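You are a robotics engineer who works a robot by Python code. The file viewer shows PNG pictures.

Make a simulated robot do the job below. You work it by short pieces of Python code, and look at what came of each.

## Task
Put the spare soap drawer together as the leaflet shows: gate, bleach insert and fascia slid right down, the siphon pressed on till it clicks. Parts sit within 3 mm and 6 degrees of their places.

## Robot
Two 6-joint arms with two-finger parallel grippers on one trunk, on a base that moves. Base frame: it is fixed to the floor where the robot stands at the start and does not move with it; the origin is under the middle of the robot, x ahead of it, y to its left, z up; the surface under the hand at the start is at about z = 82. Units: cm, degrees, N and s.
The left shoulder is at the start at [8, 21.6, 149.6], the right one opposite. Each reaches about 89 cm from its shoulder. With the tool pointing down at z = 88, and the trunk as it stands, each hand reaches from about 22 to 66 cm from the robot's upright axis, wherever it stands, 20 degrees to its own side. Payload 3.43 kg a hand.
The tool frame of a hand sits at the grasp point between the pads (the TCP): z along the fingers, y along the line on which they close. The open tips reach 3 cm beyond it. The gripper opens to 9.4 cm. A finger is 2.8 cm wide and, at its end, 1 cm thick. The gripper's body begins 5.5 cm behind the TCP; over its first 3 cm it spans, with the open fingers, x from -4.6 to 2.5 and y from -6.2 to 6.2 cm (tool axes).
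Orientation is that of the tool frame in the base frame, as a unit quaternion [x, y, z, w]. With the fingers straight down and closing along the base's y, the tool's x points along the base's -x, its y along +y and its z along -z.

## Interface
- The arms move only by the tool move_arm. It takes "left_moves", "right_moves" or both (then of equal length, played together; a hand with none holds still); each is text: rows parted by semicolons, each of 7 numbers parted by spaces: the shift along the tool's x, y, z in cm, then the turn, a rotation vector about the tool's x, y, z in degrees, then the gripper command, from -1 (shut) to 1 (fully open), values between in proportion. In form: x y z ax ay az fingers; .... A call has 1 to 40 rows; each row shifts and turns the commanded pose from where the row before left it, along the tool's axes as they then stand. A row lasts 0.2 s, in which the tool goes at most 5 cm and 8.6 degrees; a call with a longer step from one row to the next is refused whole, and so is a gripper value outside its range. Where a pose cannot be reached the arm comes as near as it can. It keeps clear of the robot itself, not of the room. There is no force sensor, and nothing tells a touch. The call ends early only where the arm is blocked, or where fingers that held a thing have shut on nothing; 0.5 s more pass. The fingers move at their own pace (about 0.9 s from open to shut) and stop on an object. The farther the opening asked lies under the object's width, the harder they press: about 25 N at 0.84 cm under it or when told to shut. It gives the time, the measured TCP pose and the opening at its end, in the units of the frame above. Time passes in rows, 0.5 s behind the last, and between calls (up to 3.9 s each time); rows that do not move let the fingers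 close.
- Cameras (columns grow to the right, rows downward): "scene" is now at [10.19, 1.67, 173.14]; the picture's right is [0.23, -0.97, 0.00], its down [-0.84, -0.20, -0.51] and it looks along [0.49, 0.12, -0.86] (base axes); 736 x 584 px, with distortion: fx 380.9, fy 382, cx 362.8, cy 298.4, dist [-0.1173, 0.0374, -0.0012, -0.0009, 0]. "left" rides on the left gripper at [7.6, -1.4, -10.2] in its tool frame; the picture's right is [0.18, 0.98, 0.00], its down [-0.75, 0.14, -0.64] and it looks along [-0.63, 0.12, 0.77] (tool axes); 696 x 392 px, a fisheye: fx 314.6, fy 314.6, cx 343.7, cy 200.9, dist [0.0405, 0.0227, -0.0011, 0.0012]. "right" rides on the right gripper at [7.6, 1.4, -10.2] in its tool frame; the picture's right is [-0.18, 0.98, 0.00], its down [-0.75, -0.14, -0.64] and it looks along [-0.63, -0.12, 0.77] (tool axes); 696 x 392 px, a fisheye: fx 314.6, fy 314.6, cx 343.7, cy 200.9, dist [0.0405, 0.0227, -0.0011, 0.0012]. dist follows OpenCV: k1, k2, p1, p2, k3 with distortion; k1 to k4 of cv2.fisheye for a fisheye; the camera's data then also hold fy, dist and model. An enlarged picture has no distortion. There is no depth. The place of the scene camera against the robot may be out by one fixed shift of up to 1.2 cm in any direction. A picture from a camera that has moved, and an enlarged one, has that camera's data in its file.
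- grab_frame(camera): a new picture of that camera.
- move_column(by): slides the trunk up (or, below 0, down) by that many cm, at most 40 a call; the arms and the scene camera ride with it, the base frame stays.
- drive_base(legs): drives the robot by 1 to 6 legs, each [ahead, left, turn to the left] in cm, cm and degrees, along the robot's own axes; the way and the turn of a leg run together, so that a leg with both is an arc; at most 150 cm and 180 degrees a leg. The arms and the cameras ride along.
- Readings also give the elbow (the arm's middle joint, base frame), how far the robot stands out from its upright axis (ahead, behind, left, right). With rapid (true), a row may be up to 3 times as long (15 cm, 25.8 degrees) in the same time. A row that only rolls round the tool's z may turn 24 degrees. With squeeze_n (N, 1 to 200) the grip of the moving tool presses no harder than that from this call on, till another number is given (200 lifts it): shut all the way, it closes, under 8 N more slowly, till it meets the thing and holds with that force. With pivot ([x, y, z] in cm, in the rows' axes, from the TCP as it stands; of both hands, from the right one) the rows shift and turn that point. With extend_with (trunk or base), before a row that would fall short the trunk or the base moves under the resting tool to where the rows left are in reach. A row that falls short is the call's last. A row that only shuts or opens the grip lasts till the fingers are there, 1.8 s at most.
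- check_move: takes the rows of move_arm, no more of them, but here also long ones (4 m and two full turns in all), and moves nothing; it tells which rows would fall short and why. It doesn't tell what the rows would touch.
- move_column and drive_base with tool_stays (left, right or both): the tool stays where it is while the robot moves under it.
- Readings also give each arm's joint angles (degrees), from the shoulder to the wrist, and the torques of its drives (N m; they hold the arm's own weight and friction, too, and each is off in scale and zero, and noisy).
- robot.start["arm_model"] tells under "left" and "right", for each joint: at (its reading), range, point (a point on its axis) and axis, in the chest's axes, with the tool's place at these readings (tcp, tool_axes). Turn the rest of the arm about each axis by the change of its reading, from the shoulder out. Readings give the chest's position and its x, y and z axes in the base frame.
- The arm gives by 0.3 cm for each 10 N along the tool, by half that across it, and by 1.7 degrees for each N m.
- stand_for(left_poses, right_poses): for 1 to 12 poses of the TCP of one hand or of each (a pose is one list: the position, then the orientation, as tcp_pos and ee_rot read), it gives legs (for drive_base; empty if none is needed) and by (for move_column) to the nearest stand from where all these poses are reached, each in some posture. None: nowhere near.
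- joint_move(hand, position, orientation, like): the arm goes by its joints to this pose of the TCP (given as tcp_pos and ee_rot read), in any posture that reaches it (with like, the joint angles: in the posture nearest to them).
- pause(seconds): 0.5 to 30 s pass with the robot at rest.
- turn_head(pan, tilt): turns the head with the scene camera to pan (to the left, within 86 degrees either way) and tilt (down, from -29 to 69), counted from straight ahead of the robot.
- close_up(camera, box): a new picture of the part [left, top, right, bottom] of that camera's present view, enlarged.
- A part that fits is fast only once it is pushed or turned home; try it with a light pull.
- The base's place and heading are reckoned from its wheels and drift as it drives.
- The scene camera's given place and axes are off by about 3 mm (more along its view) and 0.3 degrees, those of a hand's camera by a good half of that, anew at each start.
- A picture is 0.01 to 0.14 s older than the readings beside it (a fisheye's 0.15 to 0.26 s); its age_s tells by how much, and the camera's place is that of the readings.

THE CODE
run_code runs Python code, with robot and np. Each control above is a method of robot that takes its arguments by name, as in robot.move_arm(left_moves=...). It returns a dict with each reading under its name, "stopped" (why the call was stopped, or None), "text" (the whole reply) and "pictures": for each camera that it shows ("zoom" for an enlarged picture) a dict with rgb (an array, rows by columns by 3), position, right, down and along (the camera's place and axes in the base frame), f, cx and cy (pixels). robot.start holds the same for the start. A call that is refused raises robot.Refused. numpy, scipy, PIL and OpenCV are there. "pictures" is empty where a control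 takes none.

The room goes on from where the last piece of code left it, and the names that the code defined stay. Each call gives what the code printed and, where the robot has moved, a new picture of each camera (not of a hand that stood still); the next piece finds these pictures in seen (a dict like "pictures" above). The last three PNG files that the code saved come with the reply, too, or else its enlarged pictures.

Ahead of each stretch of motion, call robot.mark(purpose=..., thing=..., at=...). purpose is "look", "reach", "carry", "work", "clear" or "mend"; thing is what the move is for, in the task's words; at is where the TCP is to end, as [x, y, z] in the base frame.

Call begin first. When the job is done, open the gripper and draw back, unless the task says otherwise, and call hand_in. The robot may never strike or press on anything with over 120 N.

Request:
begin()

```text
The code runs in /workdir/runs/start0.
time: 0.0
left_tcp_pos: [43.1, 47.14, 104.99]
left_ee_rot: [0.0, 1.0, 0.0, 0.001]
left_grip_width: 9.39
left_joint angles: [36.2, 15.0, 0.0, 100.0, 0.0, -115.0, -36.2]
left_joint torques: [0.24, 14.02, -0.29, 6.61, 0.03, 0.01, 0.07]
left_elbow: [18.54, 29.0, 115.4]
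right_tcp_pos: [57.69, -6.1, 108.9]
right_ee_rot: [0.0, 1.0, 0.0, -0.001]
right_grip_width: 9.41
right_joint angles: [-17.2, 30.3, 0.0, 83.2, 0.0, -113.5, 17.2]
right_joint torques: [-0.22, 17.53, -0.62, 5.85, 0.0, -0.05, 0.04]
right_elbow: [28.39, -15.13, 120.27]
trunk travel left (down, up): [-82.7, 1.3]
robot x, y, heading: [-0.13, 0.17, -0.4]
stands out: [62.6, 33.2, 53.4, 30.4]
chest position: [0.1, -0.06, 149.51]
chest axes: [[1.0, 0.0, -0.0002], [0.0, 1.0, -0.0001], [0.0002, 0.0001, 1.0]]
head pan, tilt: [13.1, 59.5]
at 0 s; pictures: scene, right, left
```

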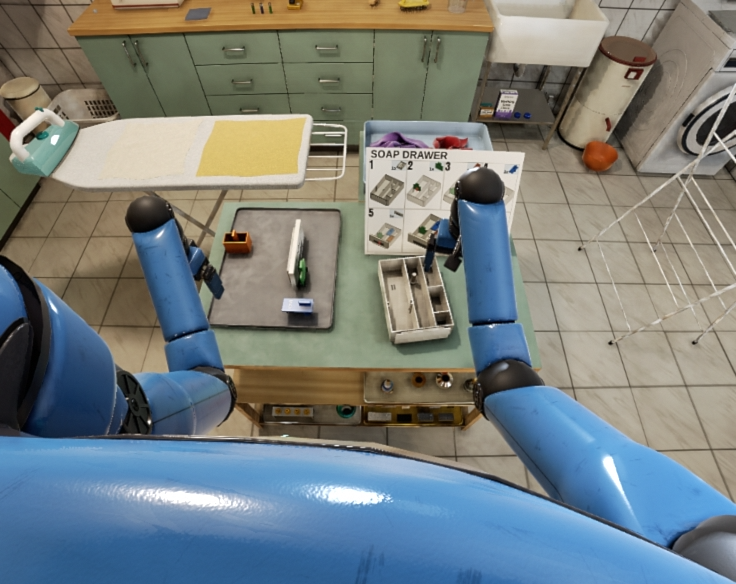

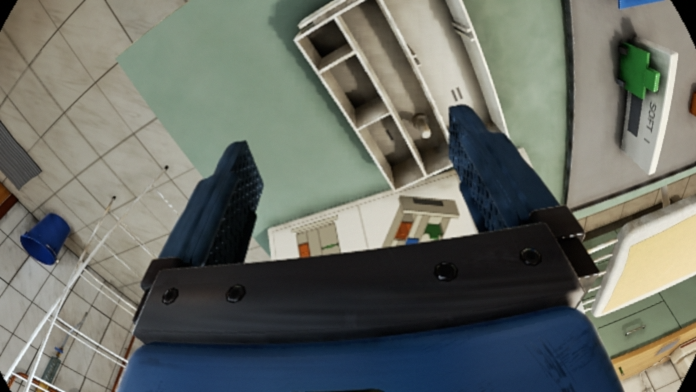

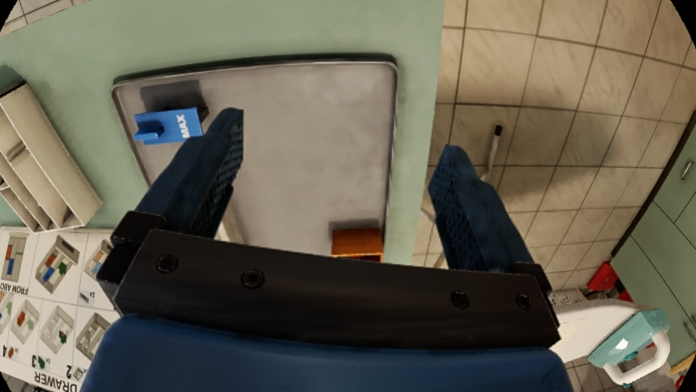

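```python
import numpy as np, cv2
from PIL import Image
print(robot.start.keys())
for k,v in robot.start.items():
    if k not in ('pictures',): print(k, v)
for c,p in robot.start['pictures'].items():
    print(c, {k:(v if k!='rgb' else v.shape) for k,v in p.items()})
def save(p,name): Image.fromarray(p['rgb']).save(name)
z=robot.close_up(camera='scene',box=[355,140,535,270]); save(z['pictures']['zoom'],'a.png')
print({k:(v if k!='rgb' else v.shape) for k,v in z['pictures']['zoom'].items()})
z=robot.close_up(camera='scene',box=[355,245,475,355]); save(z['pictures']['zoom'],'b.png')
z=robot.close_up(camera='scene',box=[200,200,350,340]); save(z['pictures']['zoom'],'c.png')
```

```text
dict_keys(['stopped', 'text', 'time', 'left_tcp_pos', 'left_ee_rot', 'left_grip_width', 'left_joint angles', 'left_joint torques', 'left_elbow', 'right_tcp_pos', 'right_ee_rot', 'right_grip_width', 'right_joint angles', 'right_joint torques', 'right_elbow', 'trunk travel left (down, up)', 'robot x, y, heading', 'stands out', 'chest position', 'chest axes', 'head pan, tilt', 'pictures', 'arm_model'])
stopped None
text time: 0.0
left_tcp_pos: [43.1, 47.14, 104.99]
left_ee_rot: [0.0, 1.0, 0.0, 0.001]
left_grip_width: 9.39
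left_joint angles: [36.2, 15.0, 0.0, 100.0, 0.0, -115.0, -36.2]
left_joint torques: [0.24, 14.02, -0.29, 6.61, 0.03, 0.01, 0.07]
left_elbow: [18.54, 29.0, 115.4]
right_tcp_pos: [57.69, -6.1, 108.9]
right_ee_rot: [0.0, 1.0, 0.0, -0.001]
right_grip_width: 9.41
right_joint angles: [-17.2, 30.3, 0.0, 83.2, 0.0, -113.5, 17.2]
right_joint torques: [-0.22, 17.53, -0.62, 5.85, 0.0, -0.05, 0.04]
right_elbow: [28.39, -15.13, 120.27]
trunk travel left (down, up): [-82.7, 1.3]
robot x, y, heading: [-0.13, 0.17, -0.4]
stands out: [62.6, 33.2, 53.4, 30.4]
chest position: [0.1, -0.06, 149.51]
chest axes: [[1.0, 0.0, -0.0002], [0.0, 1.0, -0.0001], [0.0002, 0.0001, 1.0]]
head pan, tilt: [13.1, 59.5]
time 0.0
left_tcp_pos [43.1, 47.14, 104.99]
left_ee_rot [0.0, 1.0, 0.0, 0.001]
left_grip_width 9.39
left_joint angles [36.2, 15.0, 0.0, 100.0, 0.0, -115.0, -36.2]
left_joint torques [0.24, 14.02, -0.29, 6.61, 0.03, 0.01, 0.07]
left_elbow [18.54, 29.0, 115.4]
right_tcp_pos [57.69, -6.1, 108.9]
right_ee_rot [0.0, 1.0, 0.0, -0.001]
right_grip_width 9.41
right_joint angles [-17.2, 30.3, 0.0, 83.2, 0.0, -113.5, 17.2]
right_joint torques [-0.22, 17.53, -0.62, 5.85, 0.0, -0.05, 0.04]
right_elbow [28.39, -15.13, 120.27]
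trunk travel left (down, up) [-82.7, 1.3]
robot x, y, heading [-0.13, 0.17, -0.4]
stands out [62.6, 33.2, 53.4, 30.4]
chest position [0.1, -0.06, 149.51]
chest axes [[1.0, 0.0, -0.0002], [0.0, 1.0, -0.0001], [0.0002, 0.0001, 1.0]]
head pan, tilt [13.1, 59.5]
arm_model {'left': {'at': [36.24, 15.04, 0.0, 99.96, 0.0, -115.0, -36.24], 'range': [[-107.0, 107.0], [-66.0, 124.0], [0.0, 0.0], [2.0, 147.0], [-164.0, 164.0], [-115.0, 115.0], [-172.0, 172.0]], 'point': [[7.96, 21.55, 10.21], [7.96, 21.55, 0.02], [10.24, 23.22, -10.48], [18.44, 29.22, -34.01], [27.13, 35.59, -33.07], [42.91, 47.16, -23.94], [42.92, 47.16, -30.94]], 'axis': [[-0.0002, -0.0001, 1.0], [0.5911, -0.8066, 0.0001], [0.0, 0.0, 0.0], [0.5911, -0.8066, 0.0001], [-0.7309, -0.5357, -0.4228], [0.5911, -0.8066, 0.0], [-0.0002, -0.0001, 1.0]], 'slides': [False, False, False, False, False, False, False], 'tcp': [42.92, 47.16, -44.44], 'tool_axes': [[-1.0, 0.0, -0.0002], [0.0, 1.0, 0.0001], [0.0002, 0.0001, -1.0]]}, 'right': {'at': [-17.22, 30.28, 0.0, 83.25, 0.0, -113.53, 17.22], 'range': [[-107.0, 107.0], [-66.0, 124.0], [0.0, 0.0], [2.0, 147.0], [-164.0, 164.0], [-115.0, 115.0], [-172.0, 172.0]], 'point': [[7.96, -21.58, 10.21], [7.96, -21.58, 0.02], [13.2, -19.95, -9.37], [28.48, -15.22, -29.41], [38.79, -12.02, -28.74], [57.7, -6.16, -20.12], [57.7, -6.16, -27.12]], 'axis': [[0.0002, 0.0001, -1.0], [0.2961, -0.9552, 0.0], [0.0, 0.0, 0.0], [0.2961, -0.9552, 0.0], [0.8757, 0.2715, 0.3993], [0.2961, -0.9552, 0.0001], [0.0002, 0.0, -1.0]], 'slides': [False, False, False, False, False, False, False], 'tcp': [57.7, -6.16, -40.62], 'tool_axes': [[-1.0, 0.0, -0.0002], [0.0, 1.0, 0.0], [0.0002, 0.0, -1.0]]}}
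scene {'position': array([ 10.19,   1.67, 173.14]), 'right': array([ 0.2264, -0.974 ,  0.    ]), 'down': array([-0.839, -0.195, -0.508]), 'along': array([ 0.4948,  0.115 , -0.8613]), 'f': 380.9, 'cx': 362.8, 'cy': 298.4, 'fy': 382.0, 'dist': array([-0.1173,  0.0374, -0.0012, -0.0009,  0.    ]), 'model': 'radial', 'age_s': 0.04, 'rgb': (584, 736, 3)}
right {'position': array([ 50.16,  -4.85, 119.21]), 'right': array([ 1.860e-01,  9.825e-01, -4.000e-04]), 'down': array([ 0.7538, -0.1424,  0.6415]), 'along': array([ 0.6302, -0.1196, -0.7672]), 'f': 314.6, 'cx': 343.7, 'cy': 200.9, 'fy': 314.6, 'dist': array([ 0.0405,  0.0227, -0.0011,  0.0012]), 'model': 'fisheye', 'age_s': 0.215, 'rgb': (392, 696, 3)}
left {'position': array([ 35.54,  45.69, 115.47]), 'right': array([-1.857e-01,  9.826e-01, -2.000e-04]), 'down': array([0.7534, 0.1425, 0.642 ]), 'along': array([ 0.6309,  0.119 , -0.7667]), 'f': 314.6, 'cx': 343.7, 'cy': 200.9, 'fy': 314.6, 'dist': array([ 0.0405,  0.0227, -0.0011,  0.0012]), 'model': 'fisheye', 'age_s': 0.233, 'rgb': (392, 696, 3)}
{'position': array([ 10.19,   1.67, 173.14]), 'right': array([ 0.2264, -0.974 ,  0.    ]), 'down': array([-0.839, -0.195, -0.508]), 'along': array([ 0.4948,  0.115 , -0.8613]), 'f': 1493.6, 'cx': 30.7, 'cy': 669.3, 'age_s': 0.04, 'rgb': (582, 736, 3)}
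at 0 s; pictures: a.png, b.png, c.png
```

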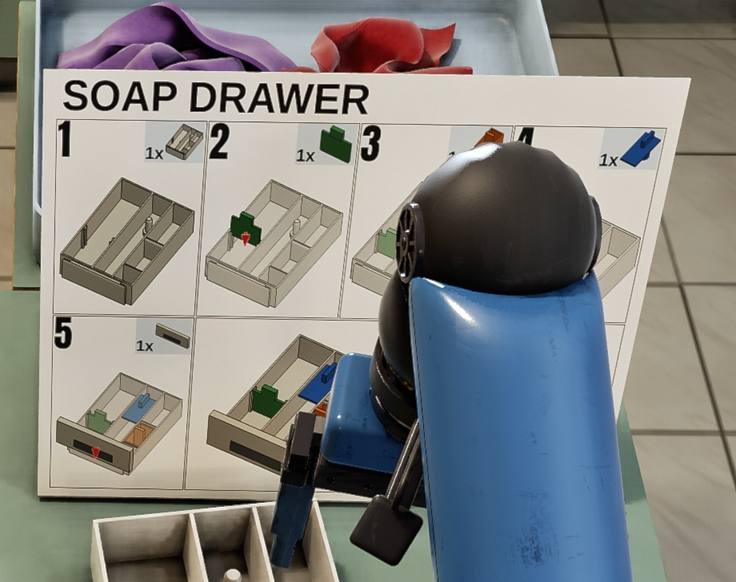

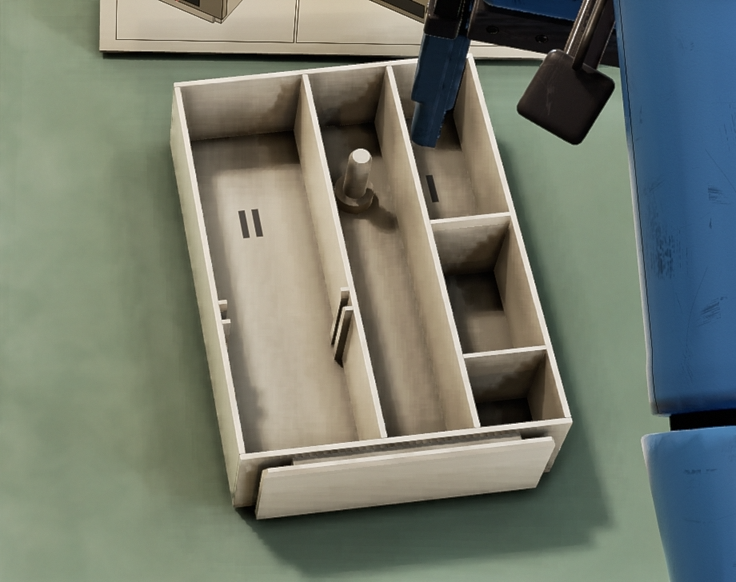

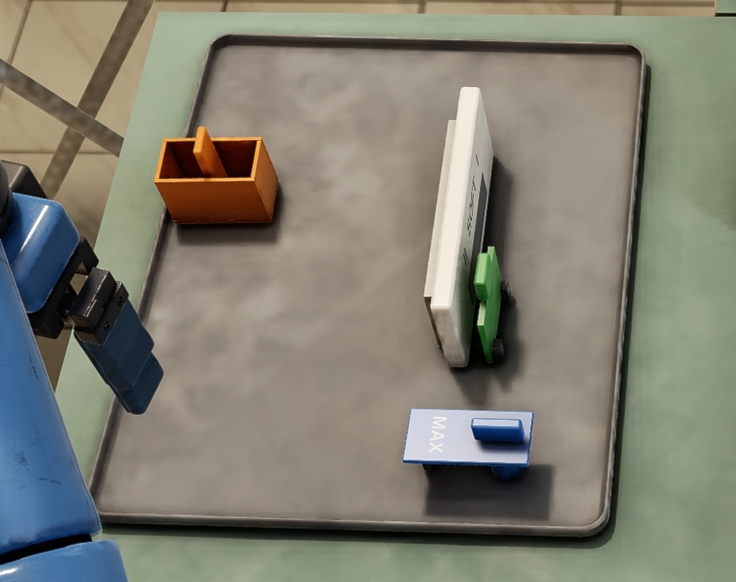

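```python
def zoom(cam,box,name=None):
    p=robot.close_up(camera=cam,box=box)['pictures']['zoom']
    if name: save(p,name)
    return p
z1=zoom('left',[0,215,140,392],'a.png')
z2=zoom('right',[260,160,480,280],'b.png')
z3=zoom('scene',[362,155,452,215],'c.png')
```

```text
at 0 s; pictures: a.png, b.png, c.png
```

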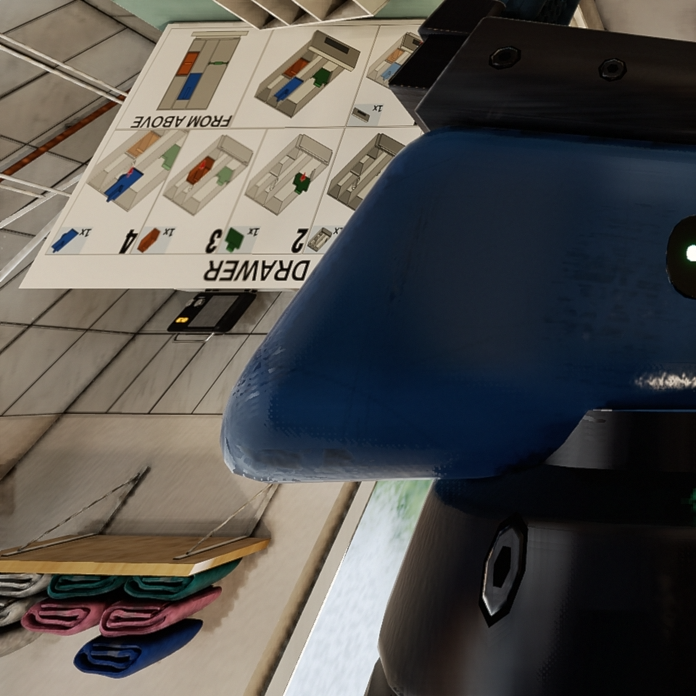

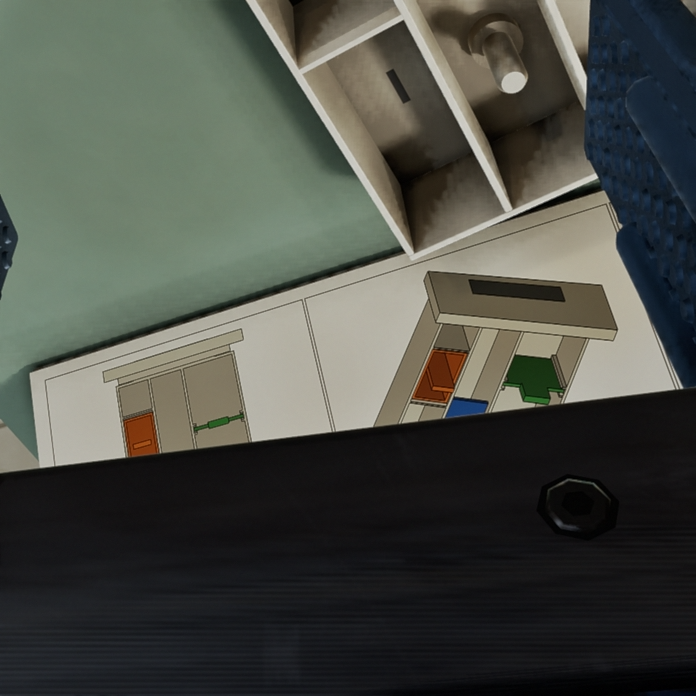

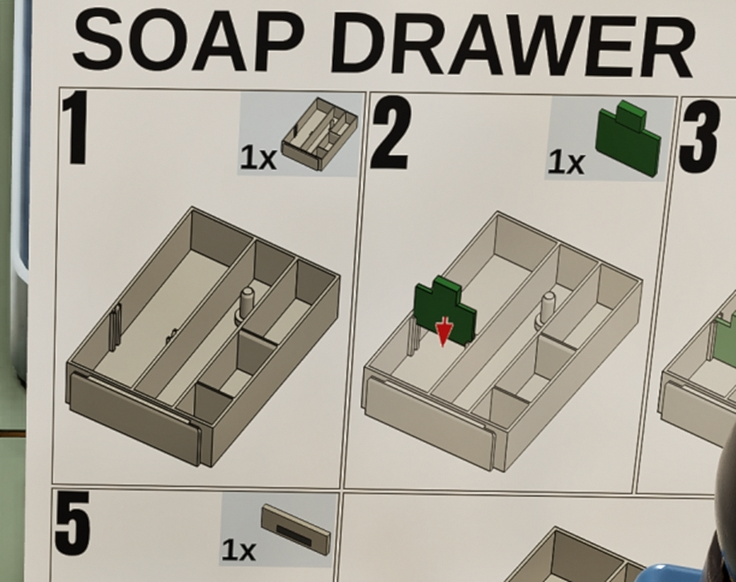

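```python
def rot180(p,name): Image.fromarray(p['rgb'][::-1,::-1]).save(name)
z1=zoom('left',[0,222,50,300]); rot180(z1,'a.png')
z2=zoom('left',[0,285,60,365]); rot180(z2,'b.png')
z3=zoom('right',[285,210,350,265]); rot180(z3,'c.png')
```

```text
at 0 s; pictures: a.png, b.png, c.png
```

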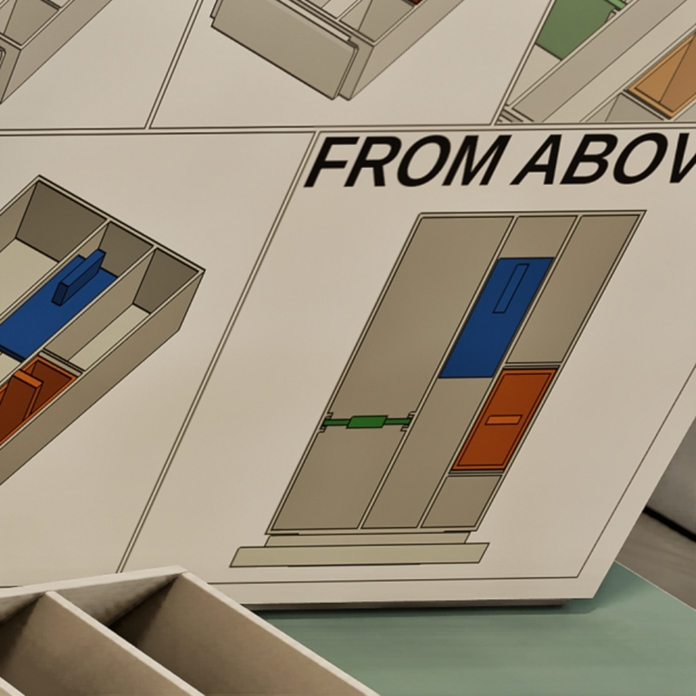

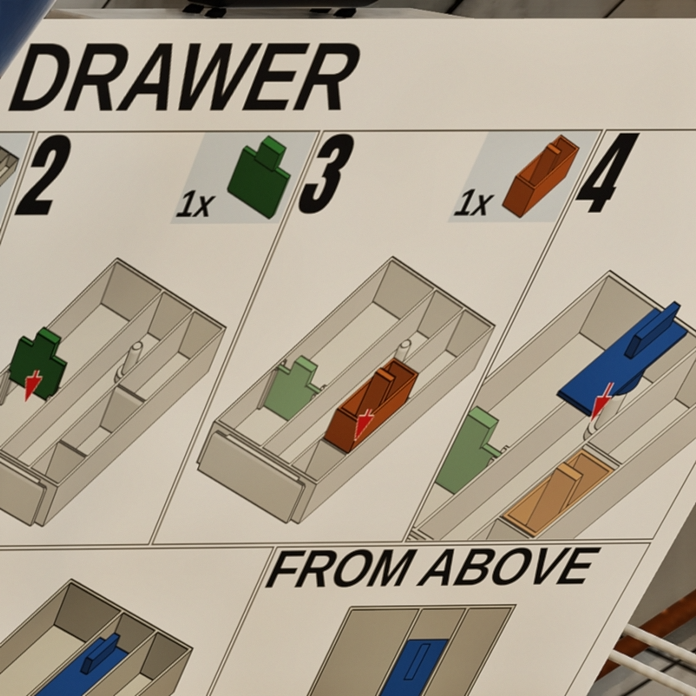

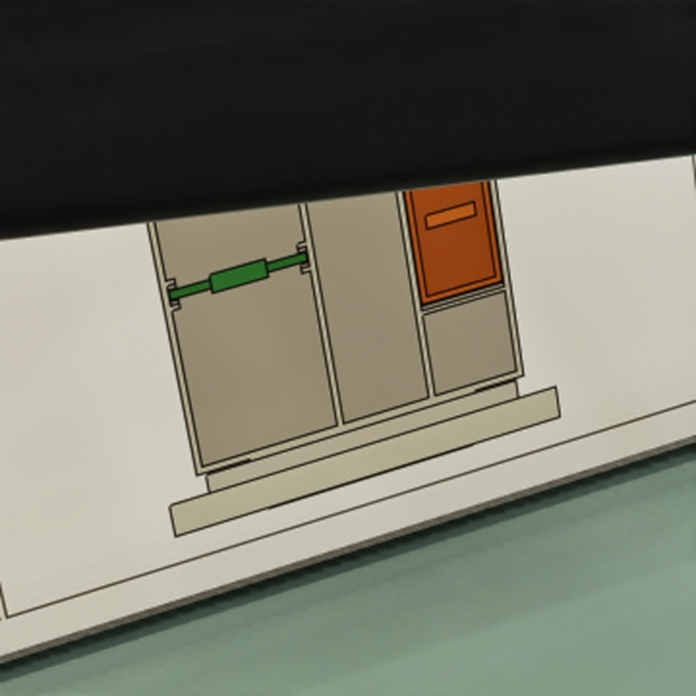

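```python
zs_f=zoom('scene',[265,212,335,295],'a.png')
zr_f=zoom('right',[590,20,696,190],'b.png')
zl_s=zoom('left',[120,70,220,160],'c.png')
```

```text
at 0 s; pictures: a.png, b.png, c.png
```

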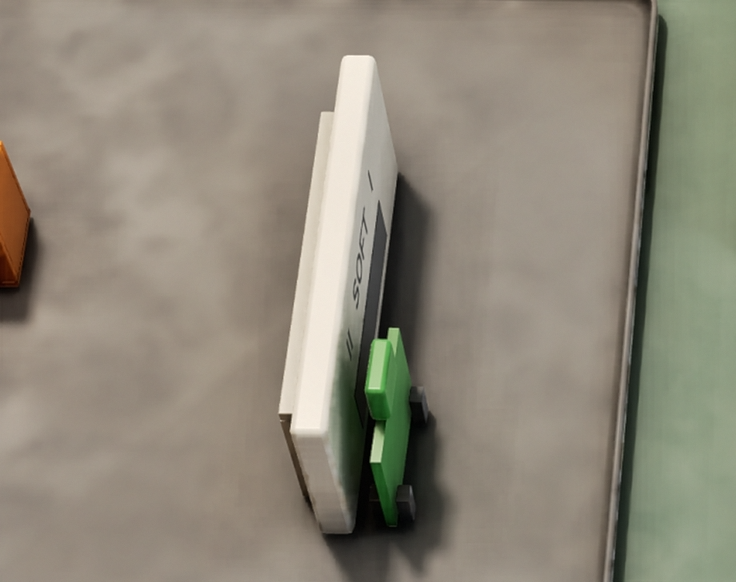

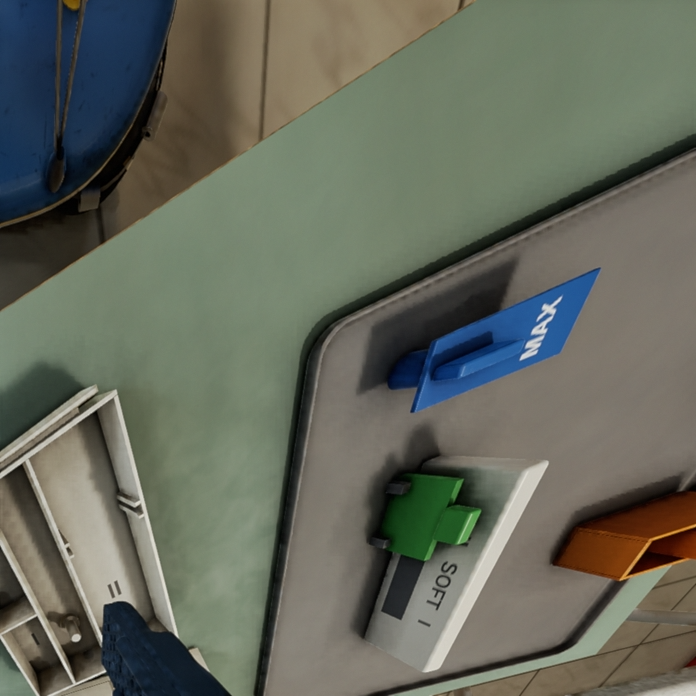

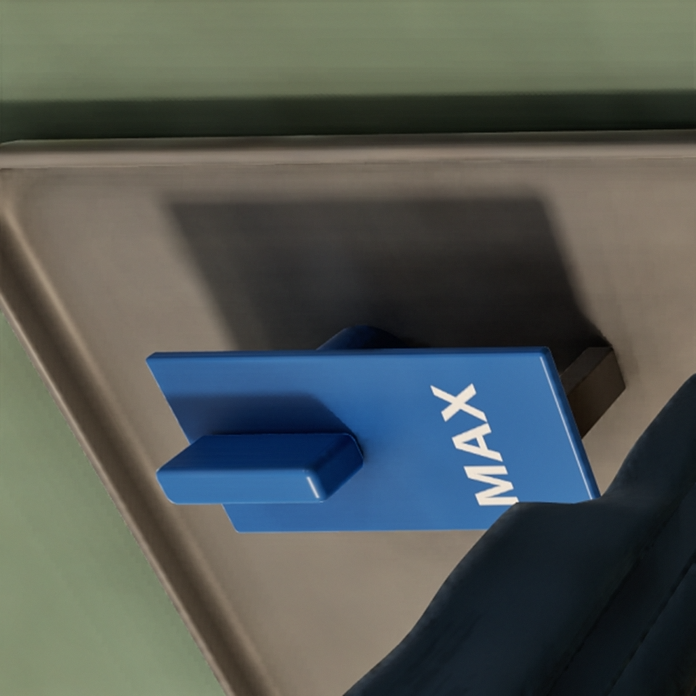

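```python
from scipy.spatial.transform import Rotation as Rot
from PIL import ImageDraw
def ray(p,u,v):
    if 'model' in p and p.get('dist') is not None:
        K=np.array([[p['f'],0,p['cx']],[0,p.get('fy',p['f']),p['cy']],[0,0,1.]])
        pt=np.array([[[u,v]]],float)
        if p['model']=='fisheye': n=cv2.fisheye.undistortPoints(pt,K,np.array(p['dist'],float))[0,0]
        else: n=cv2.undistortPoints(pt,K,np.array(p['dist'],float))[0,0]
    else: n=[(u-p['cx'])/p['f'],(v-p['cy'])/p.get('fy',p['f'])]
    d=n[0]*np.array(p['right'])+n[1]*np.array(p['down'])+np.array(p['along'])
    return np.array(p['position'],float), d/np.linalg.norm(d)
def onz(p,u,v,z):
    o,d=ray(p,u,v); return o+d*(z-o[2])/d[2]
def tri(*obs):
    A=np.zeros((3,3));b=np.zeros(3);rs=[]
    for p,u,v in obs:
        o,d=ray(p,u,v);M=np.eye(3)-np.outer(d,d);A+=M;b+=M@o;rs.append((o,M))
    x=np.linalg.solve(A,b)
    return x,[round(float(np.linalg.norm(M@(x-o))),2) for o,M in rs]
def proj(p,X):
    X=np.atleast_2d(X)-np.array(p['position'])
    c=np.stack([X@np.array(p['right']),X@np.array(p['down']),X@np.array(p['along'])],1)
    if 'model' in p and p.get('dist') is not None:
        K=np.array([[p['f'],0,p['cx']],[0,p.get('fy',p['f']),p['cy']],[0,0,1.]])
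        if p['model']=='fisheye': return cv2.fisheye.projectPoints(c[None],np.zeros(3),np.zeros(3),K,np.array(p['dist'],float))[0][0]
        return cv2.projectPoints(c,np.zeros(3),np.zeros(3),K,np.array(p['dist'],float))[0][:,0]
    return np.stack([p['cx']+p['f']*c[:,0]/c[:,2],p['cy']+p.get('fy',p['f'])*c[:,1]/c[:,2]],1)
np.set_printoptions(precision=2,suppress=True,linewidth=160)
S0=robot.start['pictures']
dS=zoom('scene',[365,250,465,350],'a.png')
dR=zoom('right',[290,0,520,200],'b.png')
dL=zoom('left',[0,80,110,240],'c.png')
for p in (dS,dR,dL): print({k:(v if k!='rgb' else v.shape) for k,v in p.items()})
```

```text
{'position': array([ 10.19,   1.67, 173.14]), 'right': array([ 0.23, -0.97,  0.  ]), 'down': array([-0.84, -0.2 , -0.51]), 'along': array([ 0.49,  0.12, -0.86]), 'f': 2199.8, 'cx': 63.2, 'cy': 281.4, 'age_s': 0.04, 'rgb': (582, 736, 3)}
{'position': array([ 50.16,  -4.85, 119.21]), 'right': array([ 0.19,  0.98, -0.  ]), 'down': array([ 0.75, -0.14,  0.64]), 'along': array([ 0.63, -0.12, -0.77]), 'f': 772.7, 'cx': 150.7, 'cy': 659.5, 'age_s': 0.215, 'rgb': (696, 696, 3)}
{'position': array([ 35.54,  45.69, 115.47]), 'right': array([-0.19,  0.98, -0.  ]), 'down': array([0.75, 0.14, 0.64]), 'along': array([ 0.63,  0.12, -0.77]), 'f': 812.7, 'cx': 1416.6, 'cy': 520.7, 'age_s': 0.233, 'rgb': (696, 696, 3)}
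at 0 s; pictures: a.png, b.png, c.png
```

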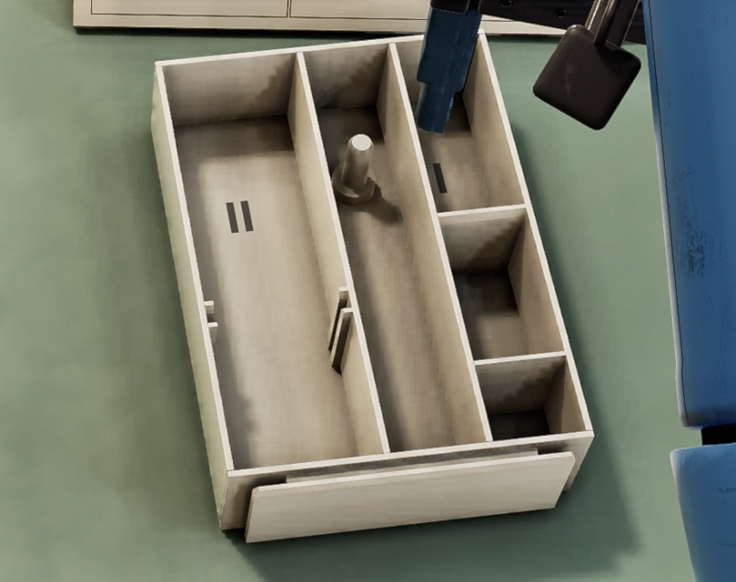

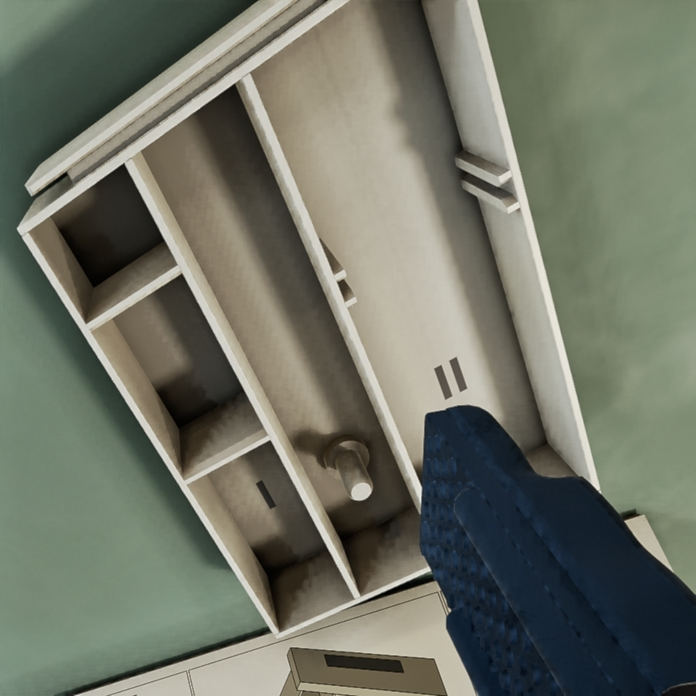

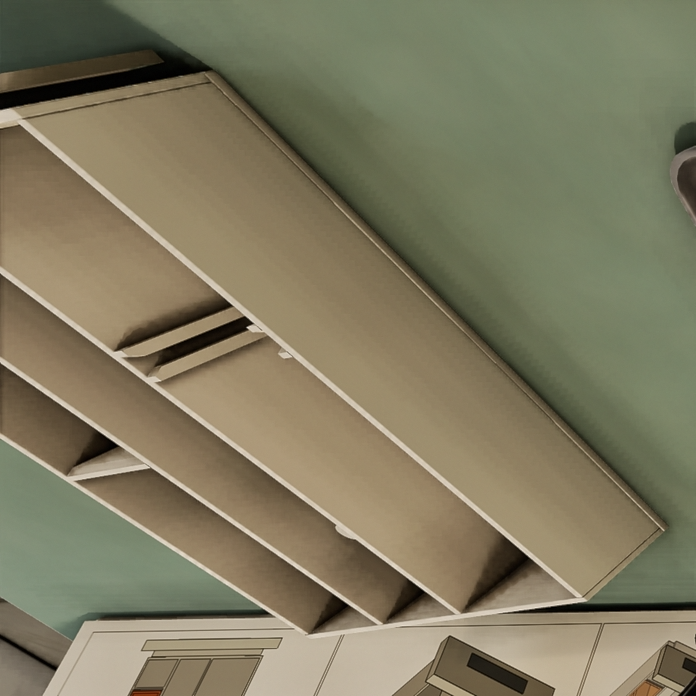

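```python
print('BL',tri((dS,156,62),(dL,586,599)))
print('BR RL',tri((dR,278,637),(dL,309,636)))
print('BR SR',tri((dR,278,637),(dS,484,33)))
print('FR',tri((dS,593,433),(dR,18,232)))
print('FL',tri((dS,227,475),(dL,14,110)))
print('peg',tri((dS,361,142),(dR,361,491)),tri((dL,346,530),(dR,361,491)))
print('div2 back',tri((dR,358,598),(dL,382,624)),tri((dR,358,598),(dS,392,42)))
print('BL bottom',onz(dL,666,529,82),'FL bottom',onz(dL,213,71,82),onz(dS,221,530,82))
for z in (87,87.5,88,88.5):
    print(z,onz(dS,156,62,z),onz(dL,586,599,z),'|',onz(dS,593,433,z),onz(dR,18,232,z),'|',onz(dS,227,475,z),onz(dL,14,110,z),'|',onz(dR,278,637,z),onz(dL,309,636,z))
```

```text
BL (array([71.4 , 11.29, 87.84]), [0.56, 0.56])
BR RL (array([75.63, -2.98, 88.03]), [0.1, 0.1])
BR SR (array([74.28, -3.25, 90.62]), [0.69, 0.69])
FR (array([ 54.56, -10.13,  92.15]), [0.22, 0.22])
FL (array([50.54,  4.02, 88.17]), [0.64, 0.64])
peg (array([66.57,  0.96, 91.44]), [0.59, 0.59]) (array([68.67,  1.56, 86.9 ]), [0.11, 0.11])
div2 back (array([73.96,  1.12, 88.01]), [0.13, 0.13]) (array([72.7 ,  0.68, 90.67]), [0.73, 0.73])
BL bottom [71.22 11.03 82.  ] FL bottom [50.13  3.46 82.  ] [51.48  3.96 82.  ]
87 [72.68 11.59 87.  ] [71.63 10.48 87.  ] | [ 57.43 -11.11  87.  ] [ 55.36 -10.87  87.  ] | [51.82  4.08 87.  ] [50.43  2.65 87.  ] | [76.34 -2.95 87.  ] [77.31 -4.89 87.  ]
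87.5 [72.31 11.53 87.5 ] [71.  11.1 87.5] | [ 57.15 -11.04  87.5 ] [ 55.28 -10.77  87.5 ] | [51.57  4.06 87.5 ] [50.17  3.41 87.5 ] | [75.94 -2.98 87.5 ] [76.58 -4.01 87.5 ]
88 [71.95 11.48 88.  ] [70.36 11.71 88.  ] | [ 56.88 -10.97  88.  ] [ 55.2  -10.68  88.  ] | [51.33  4.05 88.  ] [49.91  4.17 88.  ] | [75.53 -3.01 88.  ] [75.84 -3.12 88.  ]
88.5 [71.59 11.42 88.5 ] [69.73 12.33 88.5 ] | [ 56.6  -10.89  88.5 ] [ 55.12 -10.59  88.5 ] | [51.09  4.03 88.5 ] [49.65  4.92 88.5 ] | [75.12 -3.04 88.5 ] [75.11 -2.23 88.5 ]
at 0 s; pictures: none, as the robot has not moved
```

```python
gS=zoom('scene',[280,250,320,292],'a.png')
gR=zoom('right',[612,35,668,105],'b.png')
fR=zoom('right',[612,30,685,180],'c.png')
for p in (gS,gR,fR): print({k:(v if k!='rgb' else v.shape) for k,v in p.items()})
```

```text
{'position': array([ 10.19,   1.67, 173.14]), 'right': array([ 0.23, -0.97,  0.  ]), 'down': array([-0.84, -0.2 , -0.51]), 'along': array([ 0.49,  0.12, -0.86]), 'f': 5261.6, 'cx': 1239.7, 'cy': 670.9, 'age_s': 0.04, 'rgb': (582, 736, 3)}
{'position': array([ 50.16,  -4.85, 119.21]), 'right': array([ 0.19,  0.98, -0.  ]), 'down': array([ 0.75, -0.14,  0.64]), 'along': array([ 0.63, -0.12, -0.77]), 'f': 1305.8, 'cx': -1451.7, 'cy': 1156.5, 'age_s': 0.215, 'rgb': (696, 696, 3)}
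{'position': array([ 50.16,  -4.85, 119.21]), 'right': array([ 0.19,  0.98, -0.  ]), 'down': array([ 0.75, -0.14,  0.64]), 'along': array([ 0.63, -0.12, -0.77]), 'f': 835.8, 'cx': -867.5, 'cy': 766.0, 'age_s': 0.215, 'rgb': (696, 696, 3)}
at 0 s; pictures: a.png, b.png, c.png
```

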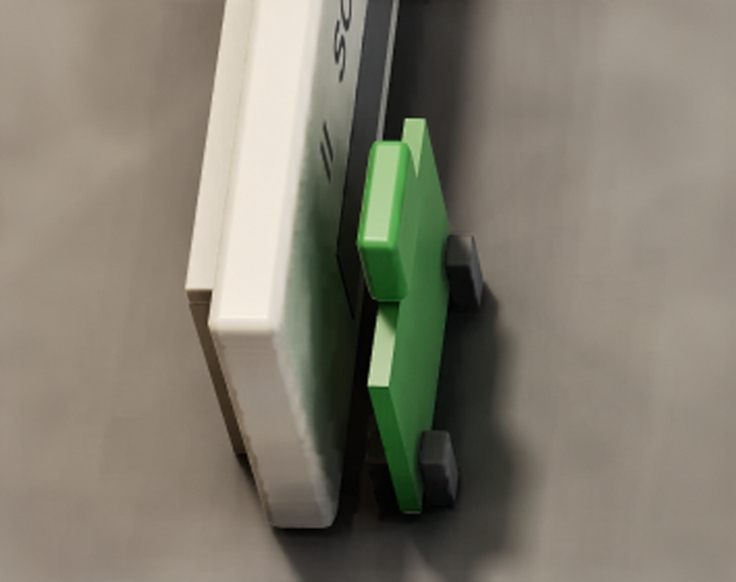

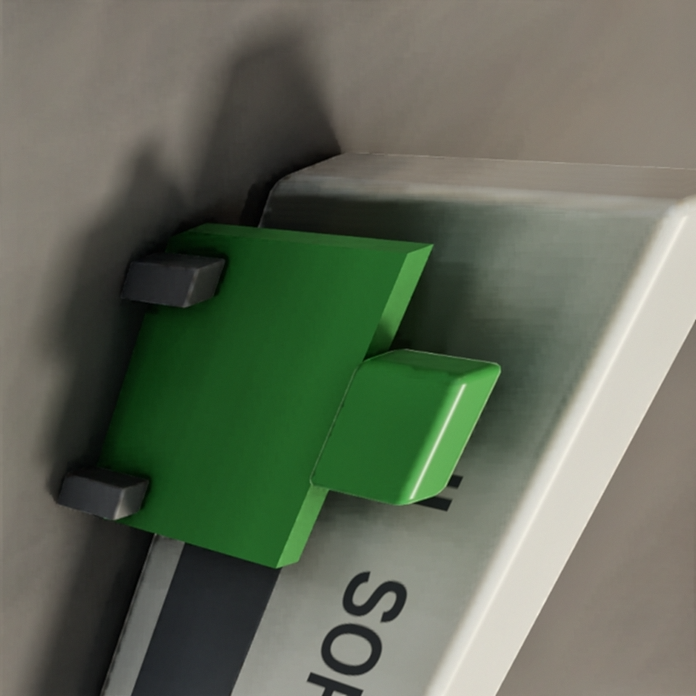

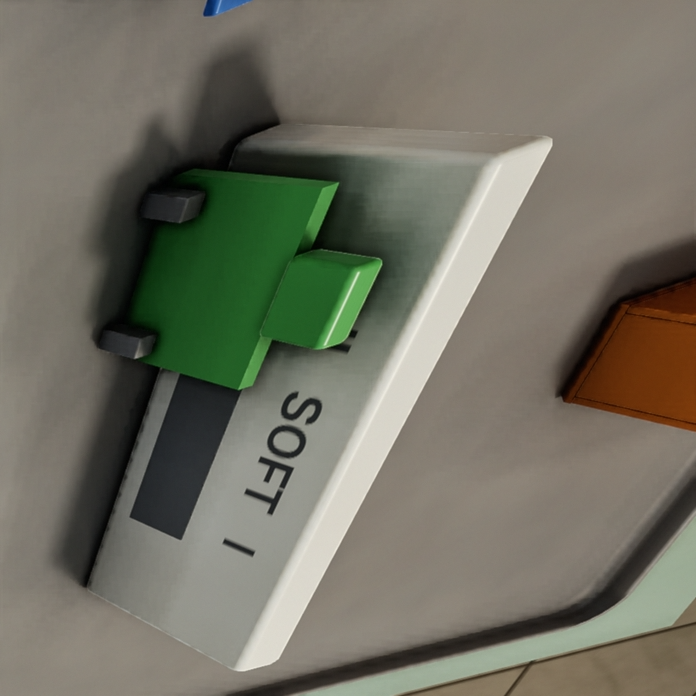

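```python
sS=zoom('scene',[275,290,320,325],'a.png')
sL=zoom('left',[128,98,208,150],'b.png')
iS=zoom('scene',[216,222,260,260],'c.png')
iL=zoom('left',[322,215,392,270],'d.png')
sR=zr_f
print(tri((gS,388,387),(gR,410,254)),tri((gS,425,119),(gR,278,569)),tri((gS,368,386),(gR,433,244)),tri((gS,405,118),(gR,299,562)))
im=Image.new('RGB',(1472,1280))
for i,n in enumerate('abcd'): im.paste(Image.open(n+'.png'),((i%2)*736,(i//2)*600))
im.save('m.png')
```

```text
(array([60.04, 29.81, 89.33]), [0.67, 0.67]) (array([66.2 , 31.12, 89.24]), [0.73, 0.73]) (array([59.97, 30.19, 89.3 ]), [0.7, 0.7]) (array([66.14, 31.52, 89.21]), [0.74, 0.74])
at 0 s; pictures: c.png, d.png, m.png
```

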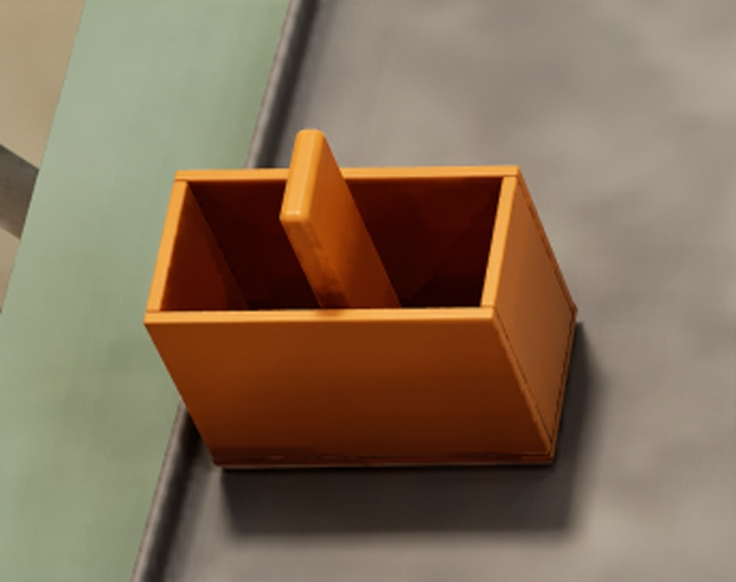

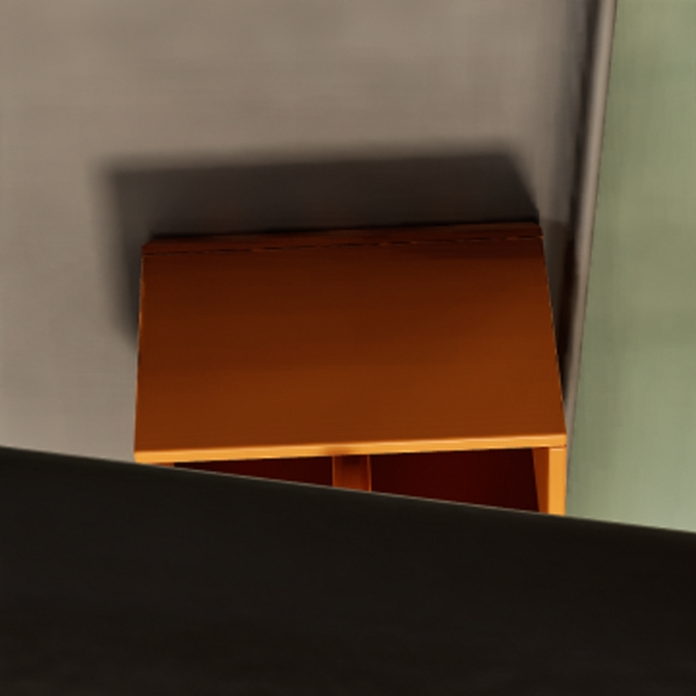

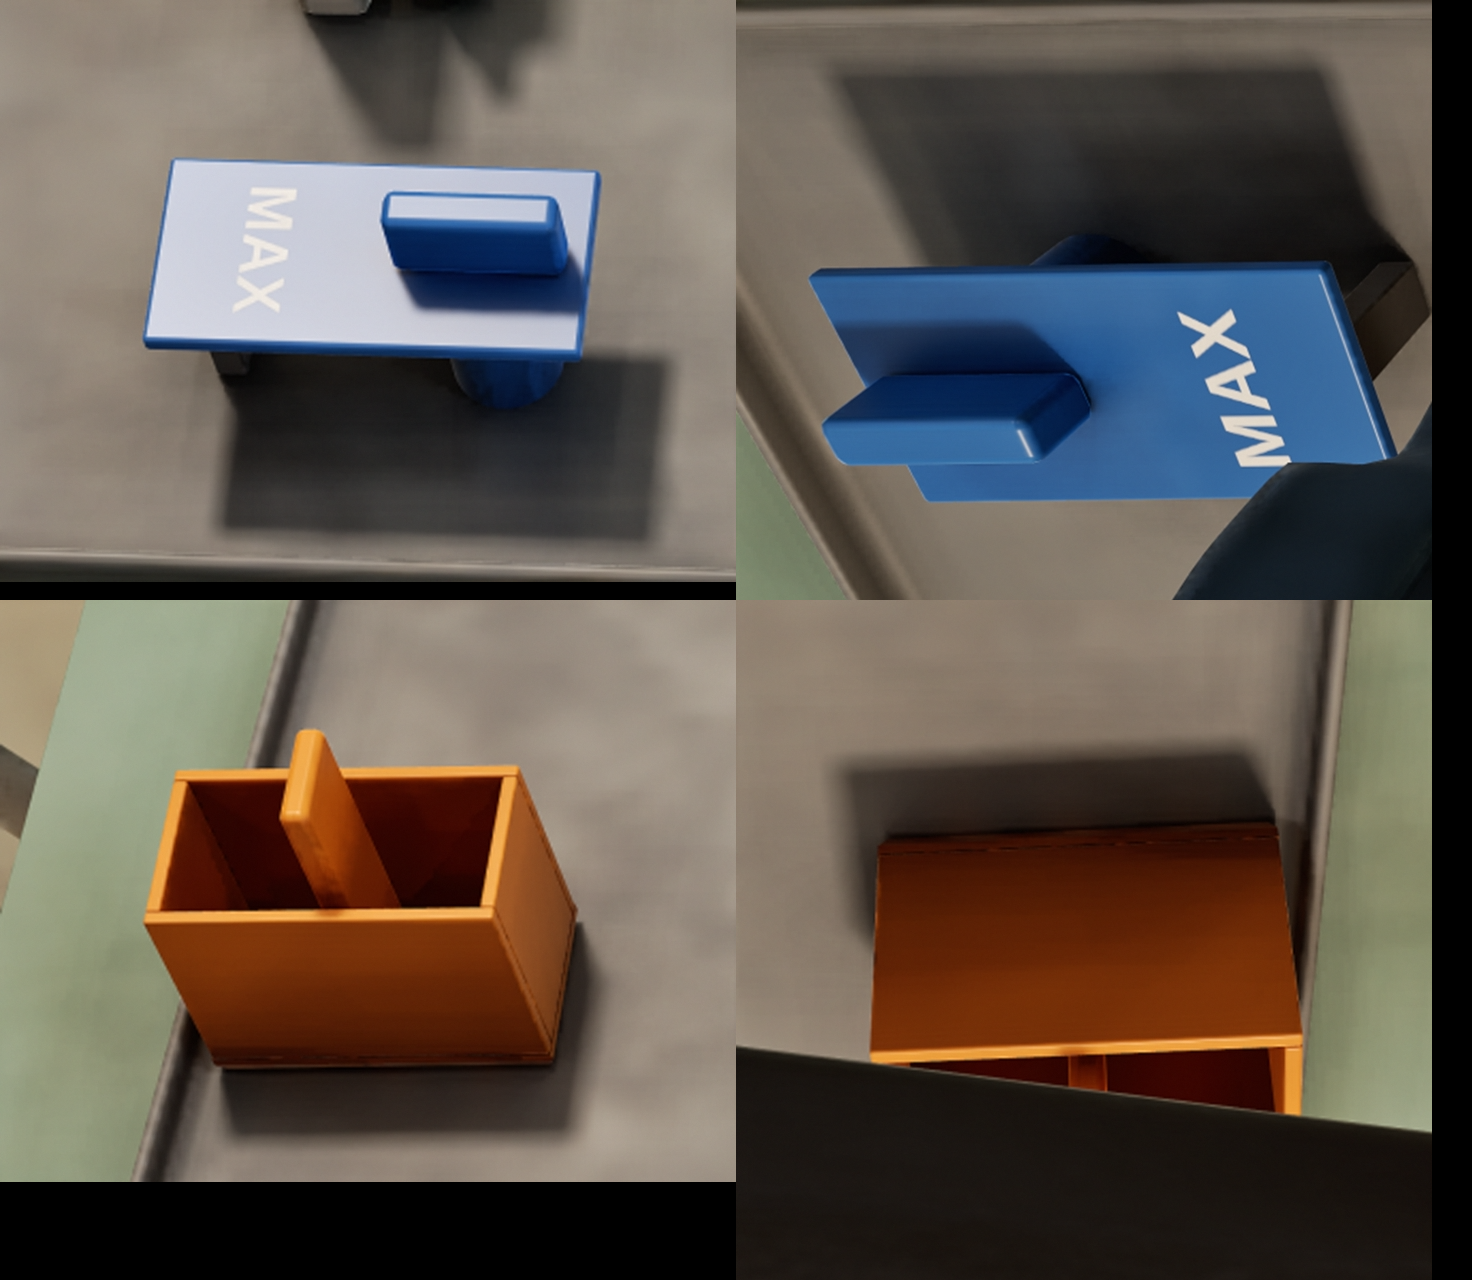

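```python
def mosaic(items,name='m.png',r=14,sc=8,cols=6):
    n=len(items);w=(2*r+1)*sc
    im=Image.new('RGB',(cols*(w+4),((n+cols-1)//cols)*(w+4)))
    for i,(lab,p,u,v) in enumerate(items):
        M=np.array([[1/sc,0,u-(w/2-.5)/sc],[0,1/sc,v-(w/2-.5)/sc]])
        c=cv2.warpAffine(p['rgb'],M,(w,w),flags=cv2.INTER_CUBIC|cv2.WARP_INVERSE_MAP)
        c=c.astype(float);lo,hi=c.min(),c.max();c=((c-lo)/(hi-lo+1e-6)*255).astype(np.uint8)
        t=Image.fromarray(c);d=ImageDraw.Draw(t);m=w/2-.5
        for a,b in ((-16,-4),(4,16)):
            d.line([m+a,m,m+b,m],fill=(255,0,0));d.line([m,m+a,m,m+b],fill=(255,0,0))
        d.text((2,2),f'{lab} {u},{v}',fill=(255,0,255))
        im.paste(t,((i%cols)*(w+4),(i//cols)*(w+4)))
    im.save(name)
PTS={
'BL':[(dS,156,62),(dL,586,599)],
'BR':[(dS,484,33),(dR,278,637),(dL,309,636)],
'FR':[(dS,594,435),(dR,18,232)],
'FL':[(dS,227,476),(dL,14,110),(zr_f,116,389)],
'peg':[(dS,361,142),(dR,361,491)],
'g1':[(gS,388,387),(gR,410,254)],
'g2':[(gS,425,119),(gR,278,569)],
'g3':[(gS,368,386),(gR,433,244)],
'g4':[(gS,405,118),(gR,299,562)],
's_nr':[(sS,583,354),(sL,73,277),(zr_f,431,341)],
's_fr':[(sS,600,171),(sL,191,501),(zr_f,414,412)],
's_nl':[(sS,143,341),(sL,591,269),(zr_f,601,268)],
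'i_tl':[(iS,145,323),(iL,566,434)],
'i_tr':[(iS,493,319),(iL,135,451)],
'i_bl':[(iS,216,466),(iL,540,223)],
'i_br':[(iS,553,463),(iL,144,243)],
}
mosaic([(k,*o) for k,v in PTS.items() for o in v])
```

```text
at 0 s; pictures: m.png
```

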